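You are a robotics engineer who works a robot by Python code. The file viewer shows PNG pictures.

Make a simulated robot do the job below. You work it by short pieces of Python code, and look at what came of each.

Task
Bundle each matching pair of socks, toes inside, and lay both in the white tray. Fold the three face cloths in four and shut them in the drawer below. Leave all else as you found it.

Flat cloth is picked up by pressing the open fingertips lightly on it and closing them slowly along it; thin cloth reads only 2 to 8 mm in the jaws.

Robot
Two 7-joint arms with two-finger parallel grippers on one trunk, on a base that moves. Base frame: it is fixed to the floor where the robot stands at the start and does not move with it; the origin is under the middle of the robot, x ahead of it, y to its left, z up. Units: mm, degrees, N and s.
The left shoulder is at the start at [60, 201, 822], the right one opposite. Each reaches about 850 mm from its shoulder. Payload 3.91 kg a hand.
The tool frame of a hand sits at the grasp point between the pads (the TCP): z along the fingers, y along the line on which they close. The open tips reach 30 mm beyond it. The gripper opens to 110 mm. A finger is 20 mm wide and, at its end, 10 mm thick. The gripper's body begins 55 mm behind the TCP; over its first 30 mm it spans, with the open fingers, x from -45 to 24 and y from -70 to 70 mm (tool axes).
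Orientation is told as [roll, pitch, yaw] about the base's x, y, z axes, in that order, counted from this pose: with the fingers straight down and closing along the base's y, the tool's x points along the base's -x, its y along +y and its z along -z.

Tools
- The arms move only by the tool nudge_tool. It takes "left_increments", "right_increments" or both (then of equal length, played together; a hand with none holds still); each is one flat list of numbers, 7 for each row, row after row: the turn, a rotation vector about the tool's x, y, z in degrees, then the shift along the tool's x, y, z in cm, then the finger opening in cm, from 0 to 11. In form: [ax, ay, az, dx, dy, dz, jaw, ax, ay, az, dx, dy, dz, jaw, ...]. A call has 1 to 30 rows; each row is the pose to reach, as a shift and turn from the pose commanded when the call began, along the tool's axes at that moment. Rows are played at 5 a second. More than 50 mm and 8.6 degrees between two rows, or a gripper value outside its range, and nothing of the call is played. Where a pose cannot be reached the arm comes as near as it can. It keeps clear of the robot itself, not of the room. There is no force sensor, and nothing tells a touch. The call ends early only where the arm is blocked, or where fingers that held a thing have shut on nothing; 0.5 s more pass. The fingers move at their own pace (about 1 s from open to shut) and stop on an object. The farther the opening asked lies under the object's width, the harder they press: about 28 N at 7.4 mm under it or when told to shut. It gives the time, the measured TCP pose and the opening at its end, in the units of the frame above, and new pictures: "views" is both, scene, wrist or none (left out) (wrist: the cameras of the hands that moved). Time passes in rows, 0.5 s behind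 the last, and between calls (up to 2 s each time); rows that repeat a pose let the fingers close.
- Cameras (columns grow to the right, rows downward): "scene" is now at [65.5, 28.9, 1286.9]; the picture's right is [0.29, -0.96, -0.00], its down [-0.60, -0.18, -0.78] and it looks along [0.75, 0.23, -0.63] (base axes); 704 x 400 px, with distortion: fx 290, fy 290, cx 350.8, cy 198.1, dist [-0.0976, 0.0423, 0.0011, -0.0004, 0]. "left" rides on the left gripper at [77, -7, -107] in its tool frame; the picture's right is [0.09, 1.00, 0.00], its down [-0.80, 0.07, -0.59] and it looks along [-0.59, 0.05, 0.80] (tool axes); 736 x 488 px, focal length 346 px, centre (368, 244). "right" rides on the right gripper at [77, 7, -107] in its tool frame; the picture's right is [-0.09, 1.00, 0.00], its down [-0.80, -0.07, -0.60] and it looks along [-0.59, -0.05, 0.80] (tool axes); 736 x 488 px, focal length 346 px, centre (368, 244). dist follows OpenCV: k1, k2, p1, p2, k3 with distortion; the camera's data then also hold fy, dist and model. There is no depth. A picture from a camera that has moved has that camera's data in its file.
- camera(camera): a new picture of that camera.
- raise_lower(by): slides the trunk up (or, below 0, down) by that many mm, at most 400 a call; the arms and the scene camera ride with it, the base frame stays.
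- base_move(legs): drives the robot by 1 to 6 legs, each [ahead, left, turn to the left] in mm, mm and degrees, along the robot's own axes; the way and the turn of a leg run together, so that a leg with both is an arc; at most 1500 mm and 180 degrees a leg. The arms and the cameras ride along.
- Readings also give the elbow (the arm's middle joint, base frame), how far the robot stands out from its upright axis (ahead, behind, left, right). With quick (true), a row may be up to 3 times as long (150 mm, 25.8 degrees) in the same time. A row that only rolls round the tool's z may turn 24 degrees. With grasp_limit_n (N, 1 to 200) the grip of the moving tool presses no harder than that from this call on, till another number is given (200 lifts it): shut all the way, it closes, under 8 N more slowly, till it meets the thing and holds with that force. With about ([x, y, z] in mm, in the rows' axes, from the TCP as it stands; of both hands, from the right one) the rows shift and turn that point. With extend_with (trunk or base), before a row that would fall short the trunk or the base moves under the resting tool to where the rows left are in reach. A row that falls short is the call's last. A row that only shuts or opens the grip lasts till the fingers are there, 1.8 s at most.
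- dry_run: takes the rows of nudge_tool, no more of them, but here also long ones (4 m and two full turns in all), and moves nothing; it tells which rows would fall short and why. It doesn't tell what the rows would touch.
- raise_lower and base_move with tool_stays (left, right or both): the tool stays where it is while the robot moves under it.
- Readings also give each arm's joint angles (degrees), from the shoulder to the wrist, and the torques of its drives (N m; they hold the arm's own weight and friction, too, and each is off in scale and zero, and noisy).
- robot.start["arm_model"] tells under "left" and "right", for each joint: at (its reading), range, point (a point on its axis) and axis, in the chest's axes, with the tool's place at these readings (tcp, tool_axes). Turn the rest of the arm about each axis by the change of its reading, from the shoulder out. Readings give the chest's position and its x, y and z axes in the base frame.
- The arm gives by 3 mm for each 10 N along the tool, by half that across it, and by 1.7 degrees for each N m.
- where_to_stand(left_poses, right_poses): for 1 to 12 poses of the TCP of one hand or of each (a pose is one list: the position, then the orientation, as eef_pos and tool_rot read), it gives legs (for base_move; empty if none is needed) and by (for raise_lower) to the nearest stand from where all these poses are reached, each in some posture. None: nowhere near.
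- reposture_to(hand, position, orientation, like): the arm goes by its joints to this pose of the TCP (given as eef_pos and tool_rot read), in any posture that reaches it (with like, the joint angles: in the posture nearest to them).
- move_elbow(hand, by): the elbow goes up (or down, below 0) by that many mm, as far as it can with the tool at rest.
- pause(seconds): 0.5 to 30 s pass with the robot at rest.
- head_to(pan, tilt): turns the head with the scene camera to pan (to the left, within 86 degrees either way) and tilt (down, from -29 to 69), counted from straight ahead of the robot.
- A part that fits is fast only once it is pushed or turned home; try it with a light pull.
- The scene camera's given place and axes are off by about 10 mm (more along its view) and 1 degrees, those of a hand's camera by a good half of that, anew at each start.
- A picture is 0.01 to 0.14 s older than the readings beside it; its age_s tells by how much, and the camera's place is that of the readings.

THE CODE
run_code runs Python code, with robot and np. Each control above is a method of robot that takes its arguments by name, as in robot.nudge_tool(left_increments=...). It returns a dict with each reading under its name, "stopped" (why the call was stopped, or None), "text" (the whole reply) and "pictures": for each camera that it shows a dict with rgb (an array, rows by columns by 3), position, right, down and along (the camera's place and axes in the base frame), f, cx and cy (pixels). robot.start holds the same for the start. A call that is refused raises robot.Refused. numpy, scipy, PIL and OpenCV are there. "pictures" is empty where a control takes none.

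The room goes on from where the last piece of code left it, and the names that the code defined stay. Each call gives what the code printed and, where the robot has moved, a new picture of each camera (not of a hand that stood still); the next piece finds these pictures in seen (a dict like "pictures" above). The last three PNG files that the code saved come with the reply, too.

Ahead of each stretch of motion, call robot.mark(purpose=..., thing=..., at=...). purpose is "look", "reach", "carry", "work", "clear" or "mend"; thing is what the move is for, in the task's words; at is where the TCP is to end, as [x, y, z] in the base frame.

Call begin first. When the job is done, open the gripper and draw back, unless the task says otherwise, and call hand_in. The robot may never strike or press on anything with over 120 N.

Request:
begin()

```text
The code runs in /workdir/runs/start0.
clock: 0.0
left_eef_pos: [412.3, 302.2, 889.4]
left_tool_rot: [0.0, 0.1, 0.1]
left_opening: 110.0
left_joint angles: [-1.5, 7.1, -1.8, 91.0, -20.0, 82.3, 2.6]
left_joint torques: [-2.28, -8.45, 1.81, -6.5, 0.1, -0.04, 0.0]
left_elbow: [102.0, 315.0, 1137.0]
right_eef_pos: [473.0, -130.1, 937.2]
right_tool_rot: [0.0, 0.1, 0.0]
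right_opening: 110.0
right_joint angles: [-18.1, 24.1, 7.7, 71.8, -21.2, 93.0, 25.9]
right_joint torques: [-3.16, -10.87, 0.77, -8.0, -0.01, -0.08, -0.08]
right_elbow: [191.0, -267.0, 1127.0]
trunk travel left (down, up): [-266.0, 324.0]
robot x, y, heading: [-2.0, 3.2, -0.2]
stands out: [520.0, 290.0, 380.0, 340.0]
chest position: [1.3, 0.3, 821.7]
chest axes: [[1.0, 0.0, -0.0016], [0.0, 1.0, -0.0004], [0.0016, 0.0004, 1.0]]
head pan, tilt: [16.9, 38.7]
at 0 s; pictures: scene, right, left
```

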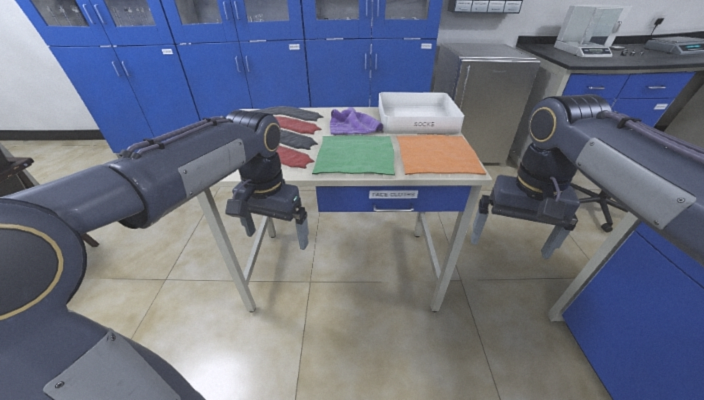

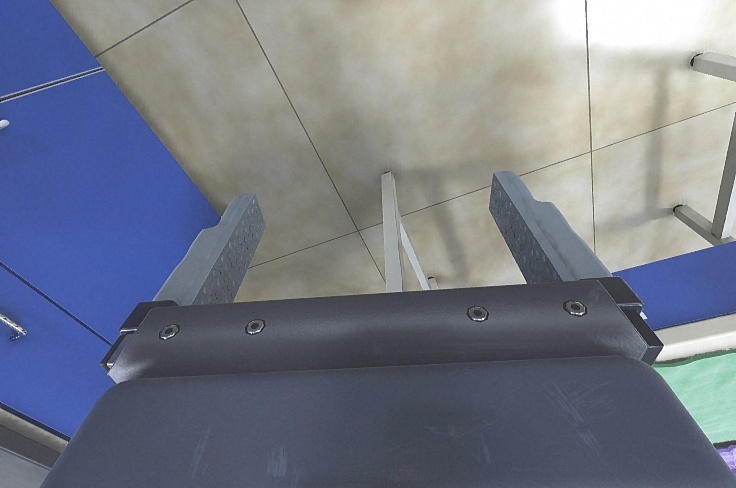

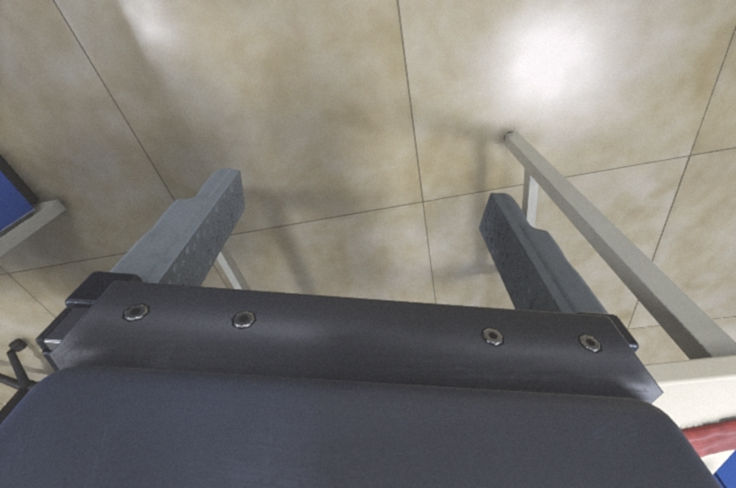

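```python
import numpy as np, cv2, json
from PIL import Image
s=robot.start
for k,v in s.items():
    if k!='pictures': print(k, ':', v if k!='text' else '')
for k,p in s['pictures'].items():
    print(k,{a:(b if a!='rgb' else b.shape) for a,b in p.items()})
im=Image.fromarray(s['pictures']['scene']['rgb'])
im.crop((190,70,520,240)).resize((1650,850),Image.BICUBIC).save('a.png')
print([m for m in dir(robot) if not m.startswith('_')])
```

```text
stopped : None
text : 
clock : 0.0
left_eef_pos : [412.3, 302.2, 889.4]
left_tool_rot : [0.0, 0.1, 0.1]
left_opening : 110.0
left_joint angles : [-1.5, 7.1, -1.8, 91.0, -20.0, 82.3, 2.6]
left_joint torques : [-2.28, -8.45, 1.81, -6.5, 0.1, -0.04, 0.0]
left_elbow : [102.0, 315.0, 1137.0]
right_eef_pos : [473.0, -130.1, 937.2]
right_tool_rot : [0.0, 0.1, 0.0]
right_opening : 110.0
right_joint angles : [-18.1, 24.1, 7.7, 71.8, -21.2, 93.0, 25.9]
right_joint torques : [-3.16, -10.87, 0.77, -8.0, -0.01, -0.08, -0.08]
right_elbow : [191.0, -267.0, 1127.0]
trunk travel left (down, up) : [-266.0, 324.0]
robot x, y, heading : [-2.0, 3.2, -0.2]
stands out : [520.0, 290.0, 380.0, 340.0]
chest position : [1.3, 0.3, 821.7]
chest axes : [[1.0, 0.0, -0.0016], [0.0, 1.0, -0.0004], [0.0016, 0.0004, 1.0]]
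head pan, tilt : [16.9, 38.7]
arm_model : {'left': {'at': [-1.47, 7.14, -1.78, 90.97, -19.99, 82.28, 2.63], 'range': [[-129.0, 129.0], [-84.0, 118.0], [-147.0, 147.0], [2.0, 152.0], [-164.0, 164.0], [-115.0, 115.0], [-172.0, 172.0]], 'point': [[58.9, 146.0, -150.8], [58.7, 201.1, 0.4], [71.1, 235.3, 95.1], [100.2, 315.0, 315.9], [199.0, 310.7, 302.7], [409.1, 301.5, 274.5], [409.2, 301.5, 204.5]], 'axis': [[-0.0015, 0.3426, 0.9395], [0.0262, 0.9392, -0.3424], [-0.1228, -0.3369, -0.9335], [-0.0046, 0.9408, -0.3389], [-0.9902, 0.0431, 0.1329], [0.0434, 0.9991, 0.0], [-0.0015, 0.0001, 1.0]], 'slides': [False, False, False, False, False, False, False], 'tcp': [409.4, 301.5, 69.5], 'tool_axes': [[-1.0, -0.0024, -0.0015], [-0.0024, 1.0, -0.0001], [0.0015, -0.0001, -1.0]]}, 'right': {'at': [-18.15, 24.11, 7.72, 71.82, -21.21, 93.01, 25.92], 'range': [[-129.0, 129.0], [-84.0, 118.0], [-147.0, 147.0], [2.0, 152.0], [-164.0, 164.0], [-115.0, 115.0], [-172.0, 172.0]], 'point': [[58.9, -146.5, -150.9], [58.7, -201.7, 0.2], [97.9, -221.4, 91.7], [189.3, -267.2, 305.0], [279.0, -223.6, 310.5], [469.5, -131.0, 322.2], [469.6, -130.9, 252.2]], 'axis': [[0.0015, 0.3433, -0.9393], [-0.312, 0.8925, 0.3257], [0.3866, -0.1938, 0.9017], [-0.4258, 0.8297, 0.3609], [0.8979, 0.4368, 0.055], [-0.4374, 0.8993, -0.0004], [0.0024, 0.0007, -1.0]], 'slides': [False, False, False, False, False, False, False], 'tcp': [470.0, -130.8, 117.2], 'tool_axes': [[-1.0, -0.0004, -0.0024], [-0.0004, 1.0, 0.0007], [0.0024, 0.0007, -1.0]]}}
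scene {'position': array([  65.5,   28.9, 1286.9]), 'right': array([ 2.906e-01, -9.568e-01, -1.000e-04]), 'down': array([-0.5999, -0.1821, -0.7791]), 'along': array([ 0.7454,  0.2265, -0.6269]), 'f': 290.0, 'cx': 350.8, 'cy': 198.1, 'fy': 290.0, 'dist': array([-0.0976,  0.0423,  0.0011, -0.0004,  0.    ]), 'model': 'radial', 'age_s': 0.022, 'rgb': (400, 704, 3)}
right {'position': array([ 395.9, -123.2, 1043.9]), 'right': array([ 8.780e-02,  9.962e-01, -8.000e-04]), 'down': array([ 0.8018, -0.0703,  0.5936]), 'along': array([ 0.5912, -0.0528, -0.8048]), 'f': 346.5, 'cx': 368.0, 'cy': 244.0, 'age_s': 0.025, 'rgb': (488, 736, 3)}
left {'position': array([335. , 294.8, 995.7]), 'right': array([-0.0902,  0.9959, -0.0017]), 'down': array([0.8022, 0.0736, 0.5925]), 'along': array([ 0.5902,  0.0521, -0.8056]), 'f': 346.5, 'cx': 368.0, 'cy': 244.0, 'age_s': 0.045, 'rgb': (488, 736, 3)}
['Refused', 'start']
at 0 s; pictures: a.png
```

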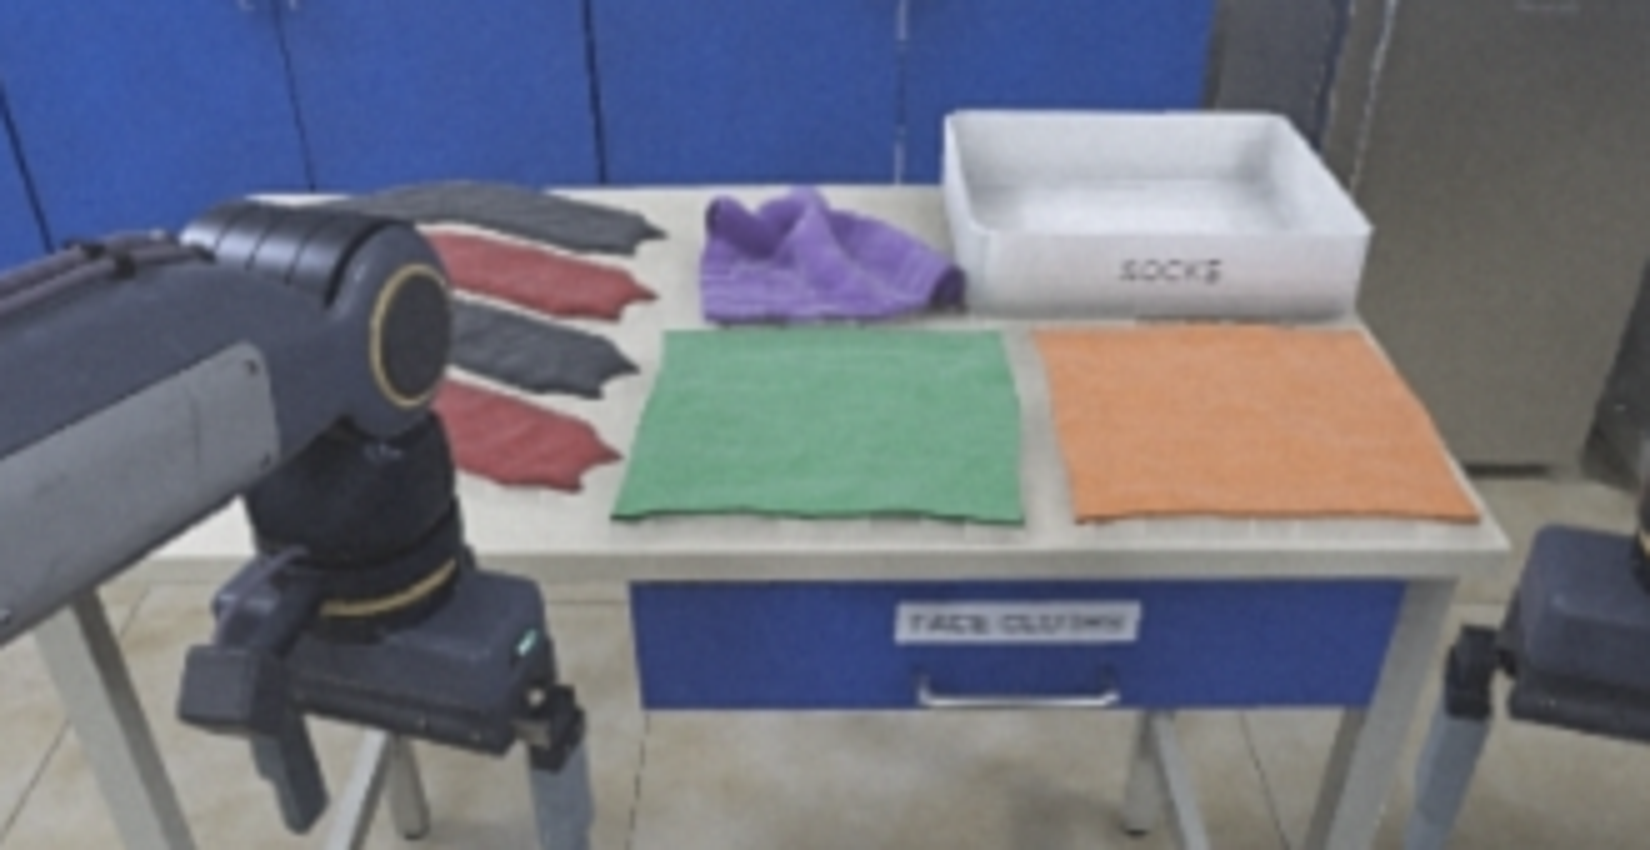

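```python
from scipy.spatial.transform import Rotation as Rot
def ray(p,u,v):
    if 'dist' in p:
        K=np.array([[p['f'],0,p['cx']],[0,p.get('fy',p['f']),p['cy']],[0,0,1.]])
        x,y=cv2.undistortPointsIter(np.array([[[u,v]]],float),K,np.array(p['dist'],float),None,None,(3,100,1e-9))[0,0]
    else:
        x,y=(u-p['cx'])/p['f'],(v-p['cy'])/p['f']
    d=np.array(p['right'])*x+np.array(p['down'])*y+np.array(p['along'])
    return np.array(p['position'],float),d/np.linalg.norm(d)
def onz(p,u,v,z):
    o,d=ray(p,u,v); return o+d*(z-o[2])/d[2]
def proj(p,P):
    P=np.atleast_2d(np.array(P,float))-np.array(p['position'])
    z=P@np.array(p['along']); x=P@np.array(p['right'])/z; y=P@np.array(p['down'])/z
    if 'dist' in p:
        k1,k2,p1,p2,k3=p['dist']; r=x*x+y*y; q=1+k1*r+k2*r*r+k3*r**3
        x,y=x*q+2*p1*x*y+p2*(r+2*x*x), y*q+p1*(r+2*y*y)+2*p2*x*y
    return np.stack([p['cx']+p['f']*x,p['cy']+p.get('fy',p['f'])*y],1)
def tri(*obs):
    A=np.zeros((3,3));b=np.zeros(3);rs=[]
    for p,u,v in obs:
        o,d=ray(p,u,v);M=np.eye(3)-np.outer(d,d);A+=M;b+=M@o;rs.append((o,M))
    X=np.linalg.solve(A,b)
    return X,[round(float(np.linalg.norm(M@(X-o))),1) for o,M in rs]
def crop(p,box,s,name):
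    im=Image.fromarray(p['rgb']).crop(box); im.resize((int(im.width*s),int(im.height*s)),Image.BICUBIC).save(name)
np.set_printoptions(precision=1,suppress=True,linewidth=150)
P0=s['pictures']; S0=P0['scene']
crop(S0,(180,150,520,330),5,'a.png')
for uv in [(252,310),(435,310),(272,237),(417,236)]: print(uv,onz(S0,*uv,0))
for z in (700,720,740,760,780):
    print(z,[onz(S0,190+u/5,70+v/5,z)[:2] for u,v in [(1508,547),(250,195),(612,518),(1023,523),(1002,332),(665,330)]])
```

```text
(252, 310) [626.8 701.2   0. ]
(435, 310) [ 886.2 -148.8    0. ]
(272, 237) [1093.2  844.4    0. ]
(417, 236) [1359.4   -1.7    0. ]
700 [array([1013.7, -212.6]), array([1326.8, 1039.6]), array([858.3, 414.9]), array([938.4, 129.2]), array([1231.6,  199.8]), array([1147.9,  486.5])]
720 [array([ 981.4, -204.3]), array([1283.8, 1005.2]), array([831.3, 401.8]), array([908.7, 125.8]), array([1191.8,  194. ]), array([1111.,  471.])]
740 [array([ 949. , -196.1]), array([1240.8,  970.8]), array([804.3, 388.6]), array([878.9, 122.4]), array([1152.1,  188.2]), array([1074.1,  455.4])]
760 [array([ 916.7, -187.9]), array([1197.8,  936.3]), array([777.2, 375.5]), array([849.2, 119. ]), array([1112.4,  182.3]), array([1037.3,  439.8])]
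780 [array([ 884.4, -179.7]), array([1154.9,  901.9]), array([750.2, 362.3]), array([819.4, 115.5]), array([1072.6,  176.5]), array([1000.4,  424.2])]
at 0 s; pictures: a.png
```

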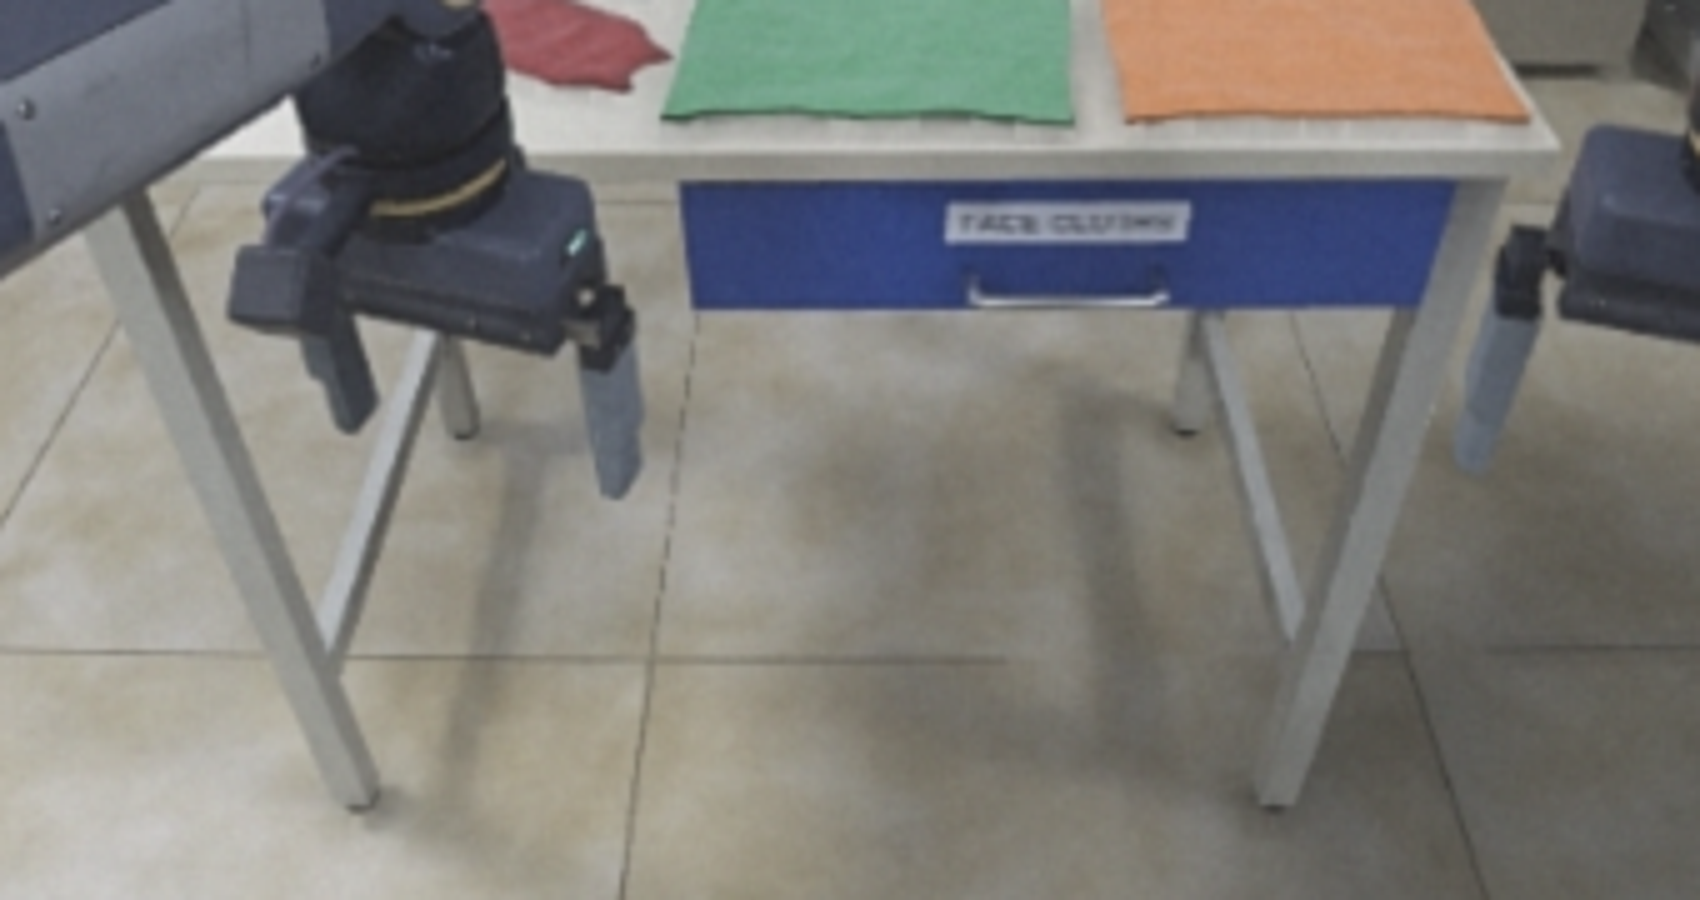

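```python
crop(P0['right'],(536,200,736,488),4,'a.png')
crop(P0['left'],(536,250,736,488),4,'b.png')
fw=np.array([np.cos(np.radians(17)),np.sin(np.radians(17)),0]); lf=np.array([-fw[1],fw[0],0])
# table front top edge: in left picture & scene picture
for z in (740,760,780,800,820):
    a=onz(S0,190+1508/5,70+547/5,z); b=onz(S0,190+600/5,70+553/5,z)
    print(z,a@fw,a@lf,b@fw,[onz(P0['left'],u,v,z)@fw for u,v in [(660,363),(735,356),(670,400),(735,392)]],[onz(P0['right'],u,v,z)@fw for u,v in [(660,332),(735,315),(665,347),(735,332)]])
```

```text
740 850.236331954296 -465.018695369465 842.0360955695693 [np.float64(840.0364337483724), np.float64(843.1524422950973), np.float64(933.406633525421), np.float64(929.4341088789326)] [np.float64(832.5809369882398), np.float64(831.4124599243852), np.float64(870.8116156096482), np.float64(870.1399829484776)]
760 821.7430487883706 -447.702712332074 813.8426930540271 [np.float64(806.1308285901014), np.float64(809.0031133553072), np.float64(892.1979231831807), np.float64(888.5361161468986)] [np.float64(800.3334820277717), np.float64(799.2419037506135), np.float64(836.0481567912393), np.float64(835.4207250291257)]
780 793.2497656224454 -430.386729294683 785.6492905384848 [np.float64(772.2252234318306), np.float64(774.8537844155171), np.float64(850.9892128409405), np.float64(847.6381234148648)] [np.float64(768.0860270673032), np.float64(767.0713475768418), np.float64(801.2846979728304), np.float64(800.7014671097738)]
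800 764.7564824565198 -413.0707462572919 757.4558880229425 [np.float64(738.3196182735597), np.float64(740.7044554757268), np.float64(809.7805024987002), np.float64(806.7401306828309)] [np.float64(735.8385721068349), np.float64(734.9007914030702), np.float64(766.5212391544216), np.float64(765.9822091904218)]
820 736.2631992905943 -395.7547632199009 729.2624855074002 [np.float64(704.4140131152891), np.float64(706.5551265359367), np.float64(768.57179215646), np.float64(765.8421379507971)] [np.float64(703.5911171463669), np.float64(702.7302352292986), np.float64(731.7577803360126), np.float64(731.2629512710698)]
at 0 s; pictures: a.png, b.png
```

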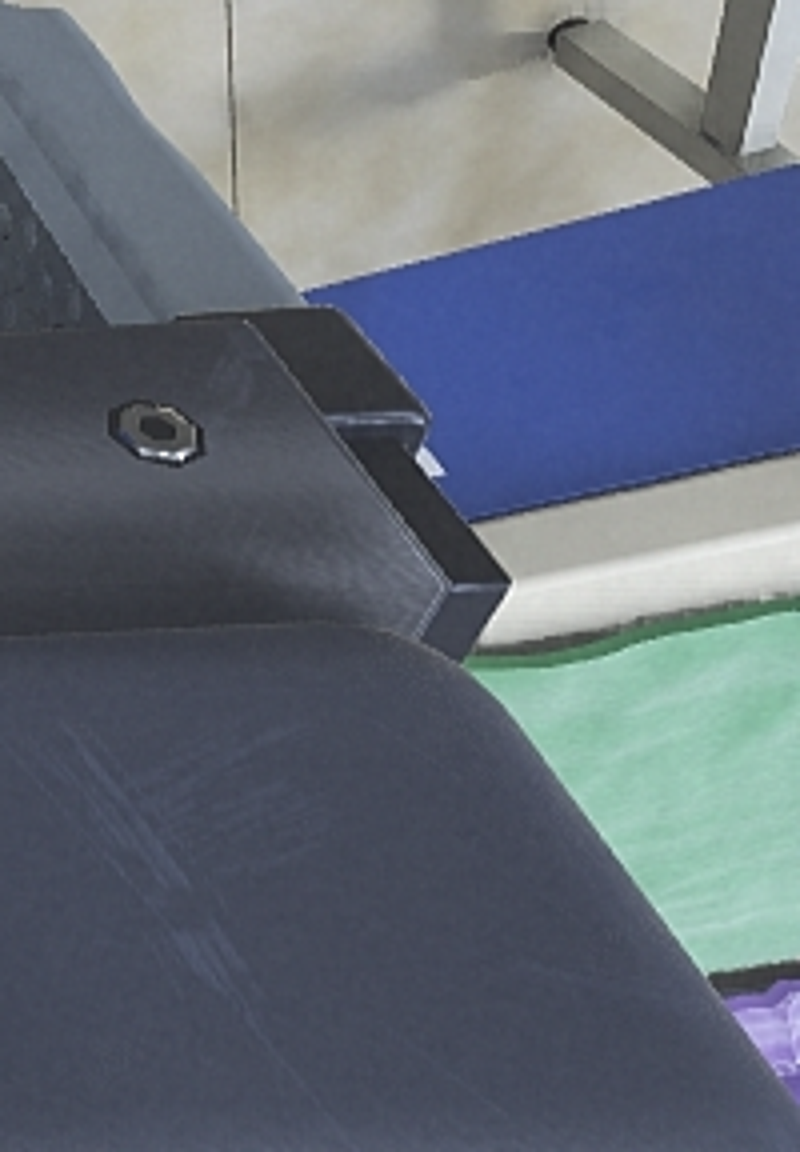

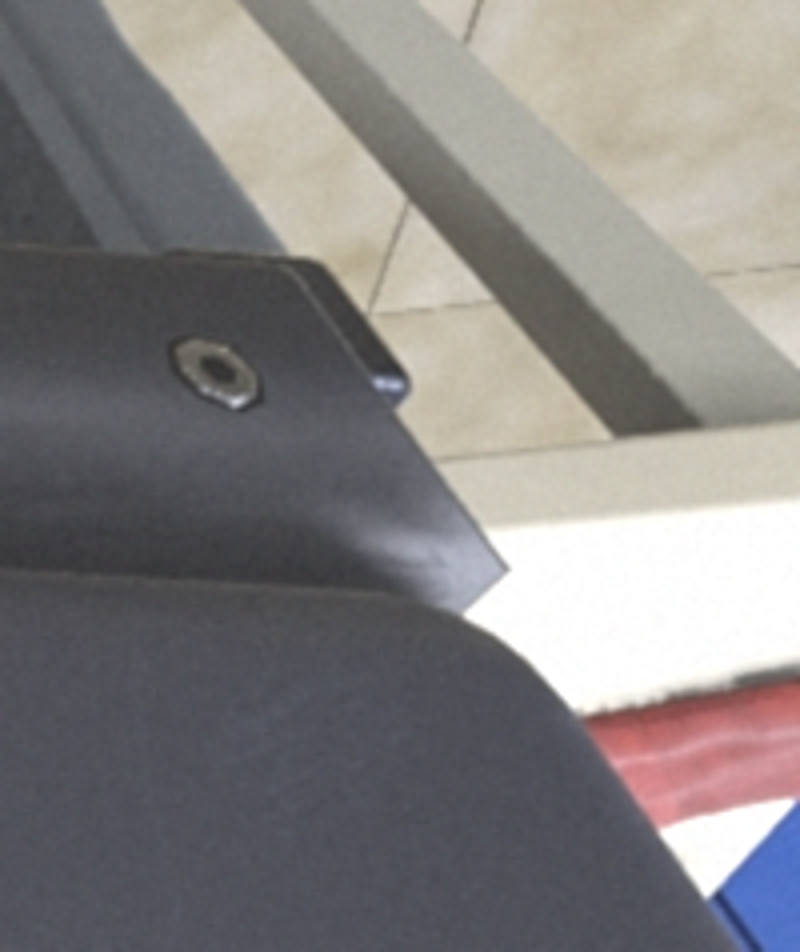

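```python
robot.mark(purpose="reach",thing="socks",at=[412,302,1089])
r=robot.raise_lower(by=200); print(r['text'])
r=robot.head_to(pan=0,tilt=55); print(r['text'])
S1=r['pictures']['scene']
```

```text
clock: 3.0
left_eef_pos: [412.8, 302.4, 1088.6]
left_tool_rot: [-0.1, 0.2, 0.1]
left_opening: 110.0
left_joint angles: [-0.9, 7.2, -1.3, 91.1, -20.0, 82.2, 2.7]
left_joint torques: [-2.85, -8.47, 2.15, -6.46, 0.04, 0.06, 0.06]
left_elbow: [103.0, 316.0, 1338.0]
right_eef_pos: [473.8, -129.7, 1136.8]
right_tool_rot: [0.0, 0.1, 0.0]
right_opening: 110.0
right_joint angles: [-18.1, 24.2, 7.8, 71.8, -21.2, 93.0, 26.0]
right_joint torques: [-3.88, -10.53, 1.19, -8.11, 0.03, 0.03, -0.05]
right_elbow: [192.0, -267.0, 1327.0]
trunk travel left (down, up): [-466.0, 124.0]
robot x, y, heading: [-2.0, 3.2, -0.2]
stands out: [520.0, 290.0, 380.0, 340.0]
chest position: [1.7, 0.4, 1022.2]
chest axes: [[1.0, 0.0, -0.0017], [0.0, 1.0, -0.0004], [0.0017, 0.0004, 1.0]]
head pan, tilt: [16.9, 38.7]
clock: 4.2
left_eef_pos: [412.8, 302.3, 1089.2]
left_tool_rot: [-0.1, 0.2, 0.1]
left_opening: 110.0
left_joint angles: [-0.9, 7.2, -1.2, 91.0, -20.0, 82.2, 2.7]
left_joint torques: [-2.04, -8.32, 1.99, -6.19, 0.1, 0.0, -0.01]
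left_elbow: [102.0, 316.0, 1338.0]
right_eef_pos: [473.0, -130.0, 1136.8]
right_tool_rot: [0.0, 0.1, 0.0]
right_opening: 110.0
right_joint angles: [-18.1, 24.1, 7.8, 72.0, -21.2, 92.9, 26.0]
right_joint torques: [-3.39, -10.67, 0.9, -8.18, 0.02, -0.08, -0.08]
right_elbow: [191.0, -267.0, 1327.0]
trunk travel left (down, up): [-466.0, 124.0]
robot x, y, heading: [-2.0, 3.2, -0.2]
stands out: [520.0, 290.0, 380.0, 340.0]
chest position: [1.7, 0.4, 1022.2]
chest axes: [[1.0, 0.0, -0.0016], [0.0, 1.0, -0.0004], [0.0016, 0.0004, 1.0]]
head pan, tilt: [0.1, 54.9]
at 4 s; pictures: scene, right, left
```

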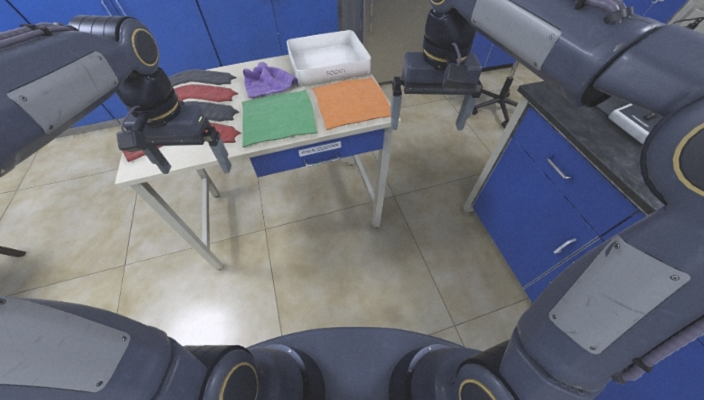

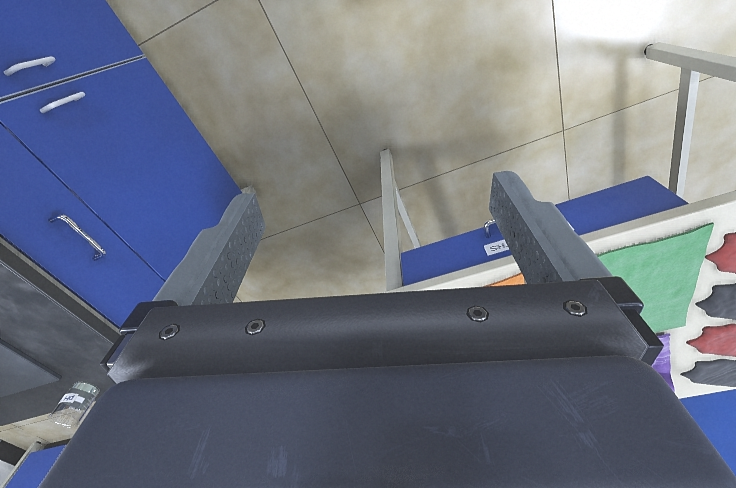

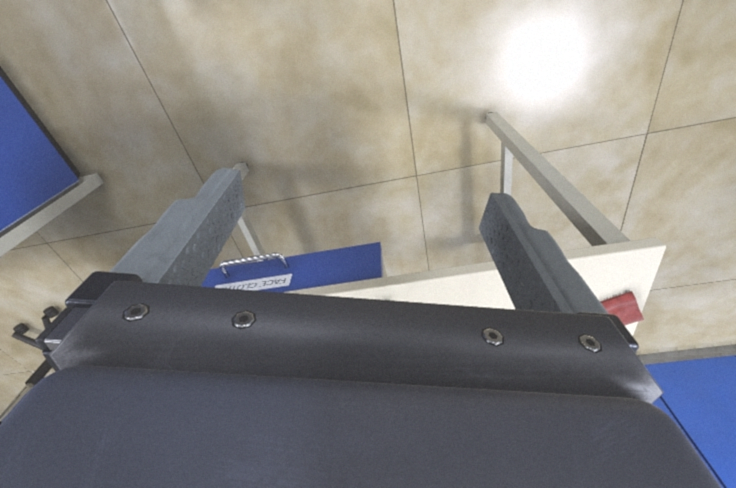

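```python
P1=dict(seen); S1=P1['scene']
crop(S1,(100,20,420,200),5,'a.png')
crop(P1['right'],(536,150,736,410),4,'b.png')
print(S1['position'])
for z in (200,250,300,400,600): print(z,[onz(S1,u,v,z) for u,v in [(350,327),(250,346),(450,345)]])
```

```text
[  53.2    0.7 1462. ]
200 [array([290.5,   3.8, 200. ]), array([212.8, 404.2, 200. ]), array([ 217.4, -398. ,  200. ])]
250 [array([281.1,   3.7, 250. ]), array([206.4, 388.2, 250. ]), array([ 210.9, -382.2,  250. ])]
300 [array([271.7,   3.5, 300. ]), array([200.1, 372.2, 300. ]), array([ 204.4, -366.4,  300. ])]
400 [array([252.9,   3.3, 400. ]), array([187.5, 340.2, 400. ]), array([ 191.4, -334.8,  400. ])]
600 [array([215.3,   2.8, 600. ]), array([162.2, 276.3, 600. ]), array([ 165.4, -271.6,  600. ])]
at 4 s; pictures: a.png, b.png
```

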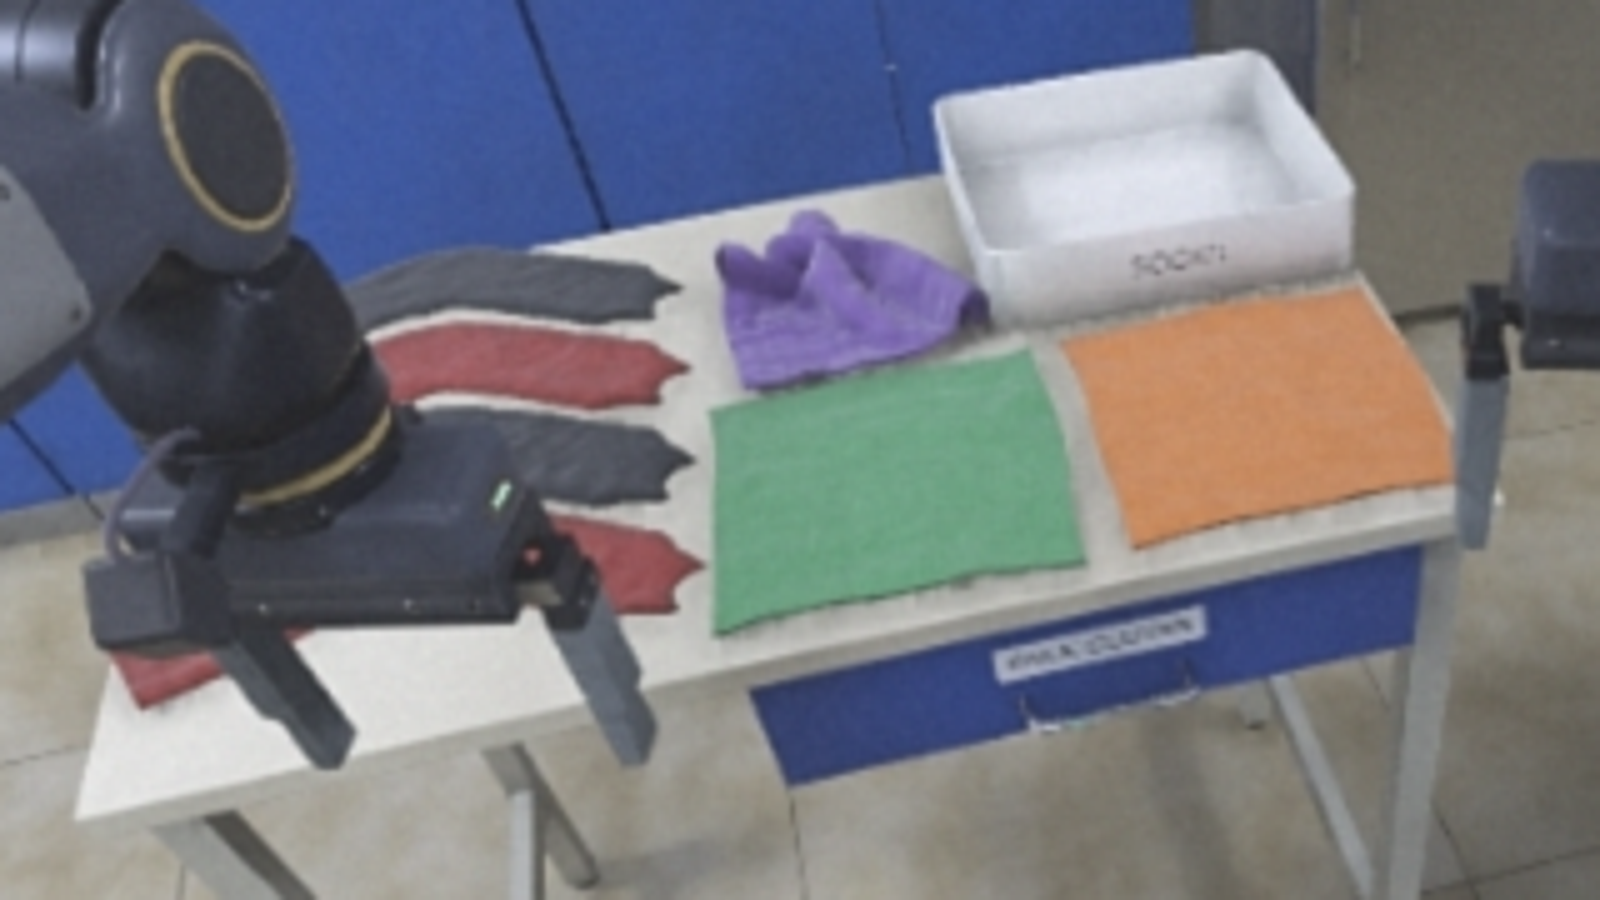

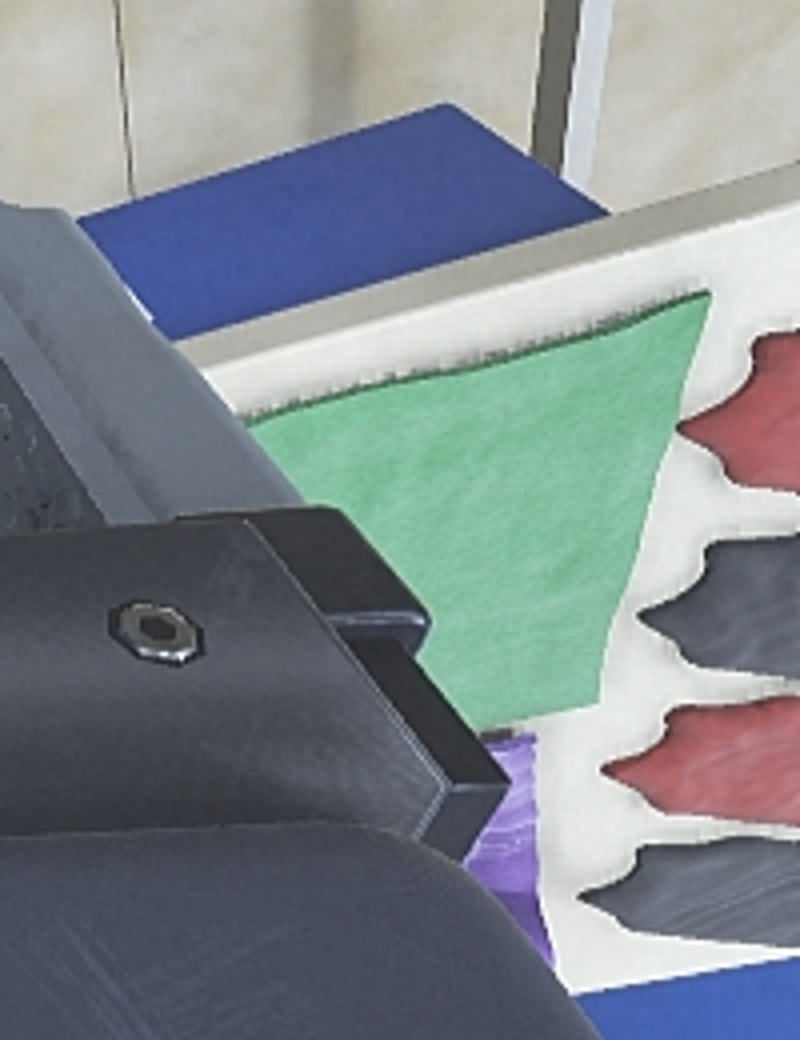

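```python
def T(P): P=np.array(P,float); return np.array([P@fw,P@lf,P[2]])
def B(t): return fw*t[0]+lf*t[1]+np.array([0,0,t[2]])
s0=lambda u,v:(S0,190+u/5-.5,70+v/5-.5); s1=lambda u,v:(S1,100+u/5-.5,20+v/5-.5); r1=lambda u,v:(P1['right'],536+u/4-.5,150+v/4-.5)
for n,o in dict(gNL=[s0(612,517),s1(714,633),r1(710,294)],gFL=[s0(665,330),s1(711,411),r1(598,705)],t1=[s0(622,457),s1(705,566),r1(677,429)],t2=[s0(639,371),s1(696,462),r1(638,615)],t3=[s0(657,296),s1(690,369),r1(600,769)],t4=[s0(667,234),s1(684,287),r1(577,896)],corner=[s1(77,820),(P1['left'],666,245)],drawerBL=[s0(643,709),s1(790,786),r1(445,102),(P1['left'],380,242)]).items():
    X,e=tri(*o); print(n,T(X),e)
```

```text
gNL [776.5 122.8 818.5] [4.2, 2.4, 6.2]
gFL [998.7 107.3 827. ] [3.7, 2.5, 5.9]
t1 [845.8 124.1 816.1] [3.7, 3.1, 6.0]
t2 [953.2 122.6 819.1] [3.9, 2.2, 5.5]
t3 [1060.4  118.8  823. ] [3.2, 1.8, 3.9]
t4 [1165.   117.7  827.4] [2.9, 0.3, 3.0]
corner [803.6 558.9 764. ] [8.6, 8.6]
drawerBL [778.3 120.8 666.5] [7.9, 8.8, 7.7, 9.7]
at 4 s; pictures: none, as the robot has not moved
```

```python
st=r
def leg_to(t,head=17.0):
    x,y,h=st['robot x, y, heading']; d=B([t[0],t[1],0])[:2]-np.array([x,y]); th=np.radians(head-h); a=np.radians(h)+th/2
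    k=1 if abs(th)<1e-6 else np.sin(th/2)/(th/2)
    return [float((d[0]*np.cos(a)+d[1]*np.sin(a))/k),float((-d[0]*np.sin(a)+d[1]*np.cos(a))/k),float(head-h)]
L=leg_to((460,190)); print(L)
robot.mark(purpose="reach",thing="socks",at=B([872,492,1089]).tolist())
st=robot.base_move(legs=[L]); print(st['text'])
print(T(st['robot x, y, heading']))
```

```text
[429.53836418087576, 254.14535325512827, 17.2]
clock: 7.5
left_eef_pos: [674.7, 734.1, 1089.2]
left_tool_rot: [-0.1, 0.2, 17.9]
left_opening: 110.0
left_joint angles: [-0.9, 7.2, -1.2, 91.0, -20.0, 82.3, 2.7]
left_joint torques: [-2.34, -8.5, 2.02, -6.43, 0.09, -0.01, -0.03]
left_elbow: [375.0, 652.0, 1338.0]
right_eef_pos: [864.0, 340.9, 1136.8]
right_tool_rot: [0.0, 0.1, 17.8]
right_opening: 110.0
right_joint angles: [-18.1, 24.1, 7.8, 72.0, -21.2, 92.9, 26.0]
right_joint torques: [-3.34, -10.74, 1.16, -8.36, 0.01, -0.06, -0.03]
right_elbow: [637.0, 124.0, 1327.0]
trunk travel left (down, up): [-466.0, 124.0]
robot x, y, heading: [373.5, 321.4, 17.6]
stands out: [520.0, 290.0, 380.0, 340.0]
chest position: [375.4, 321.1, 1022.2]
chest axes: [[0.9522, 0.3054, -0.0018], [-0.3054, 0.9522, -0.0004], [0.0016, 0.001, 1.0]]
head pan, tilt: [0.1, 54.9]
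[451.1 198.2  17.6]
at 7 s; pictures: scene, right, left
```

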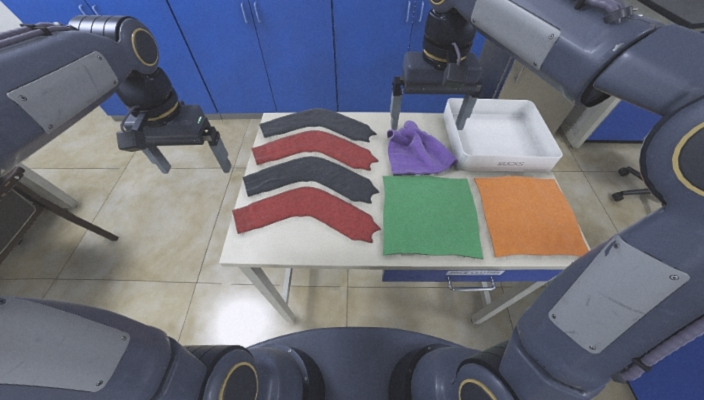

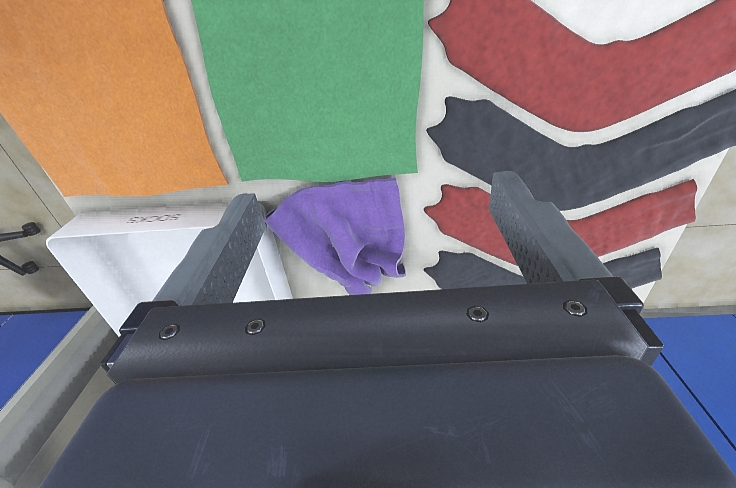

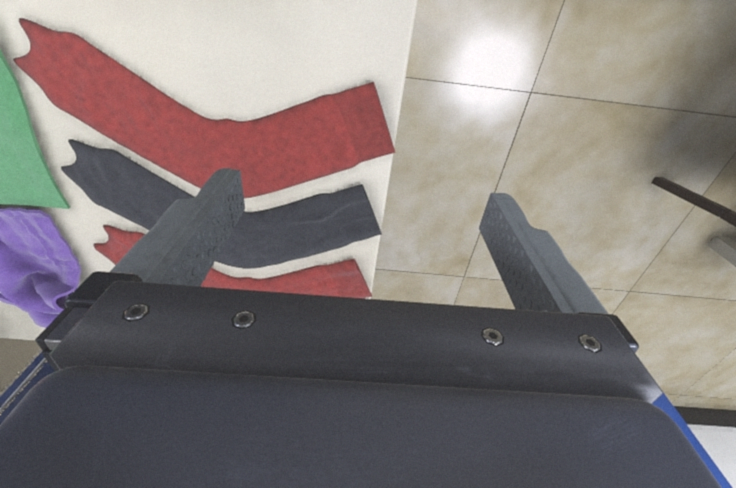

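```python
P2=dict(seen); S2=P2['scene']
crop(S2,(210,90,600,300),4,'a.png')
crop(P2['right'],(0,0,736,320),2.2,'b.png')
crop(P2['left'],(0,0,420,320),3.5,'c.png')
```

```text
at 7 s; pictures: a.png, b.png, c.png
```

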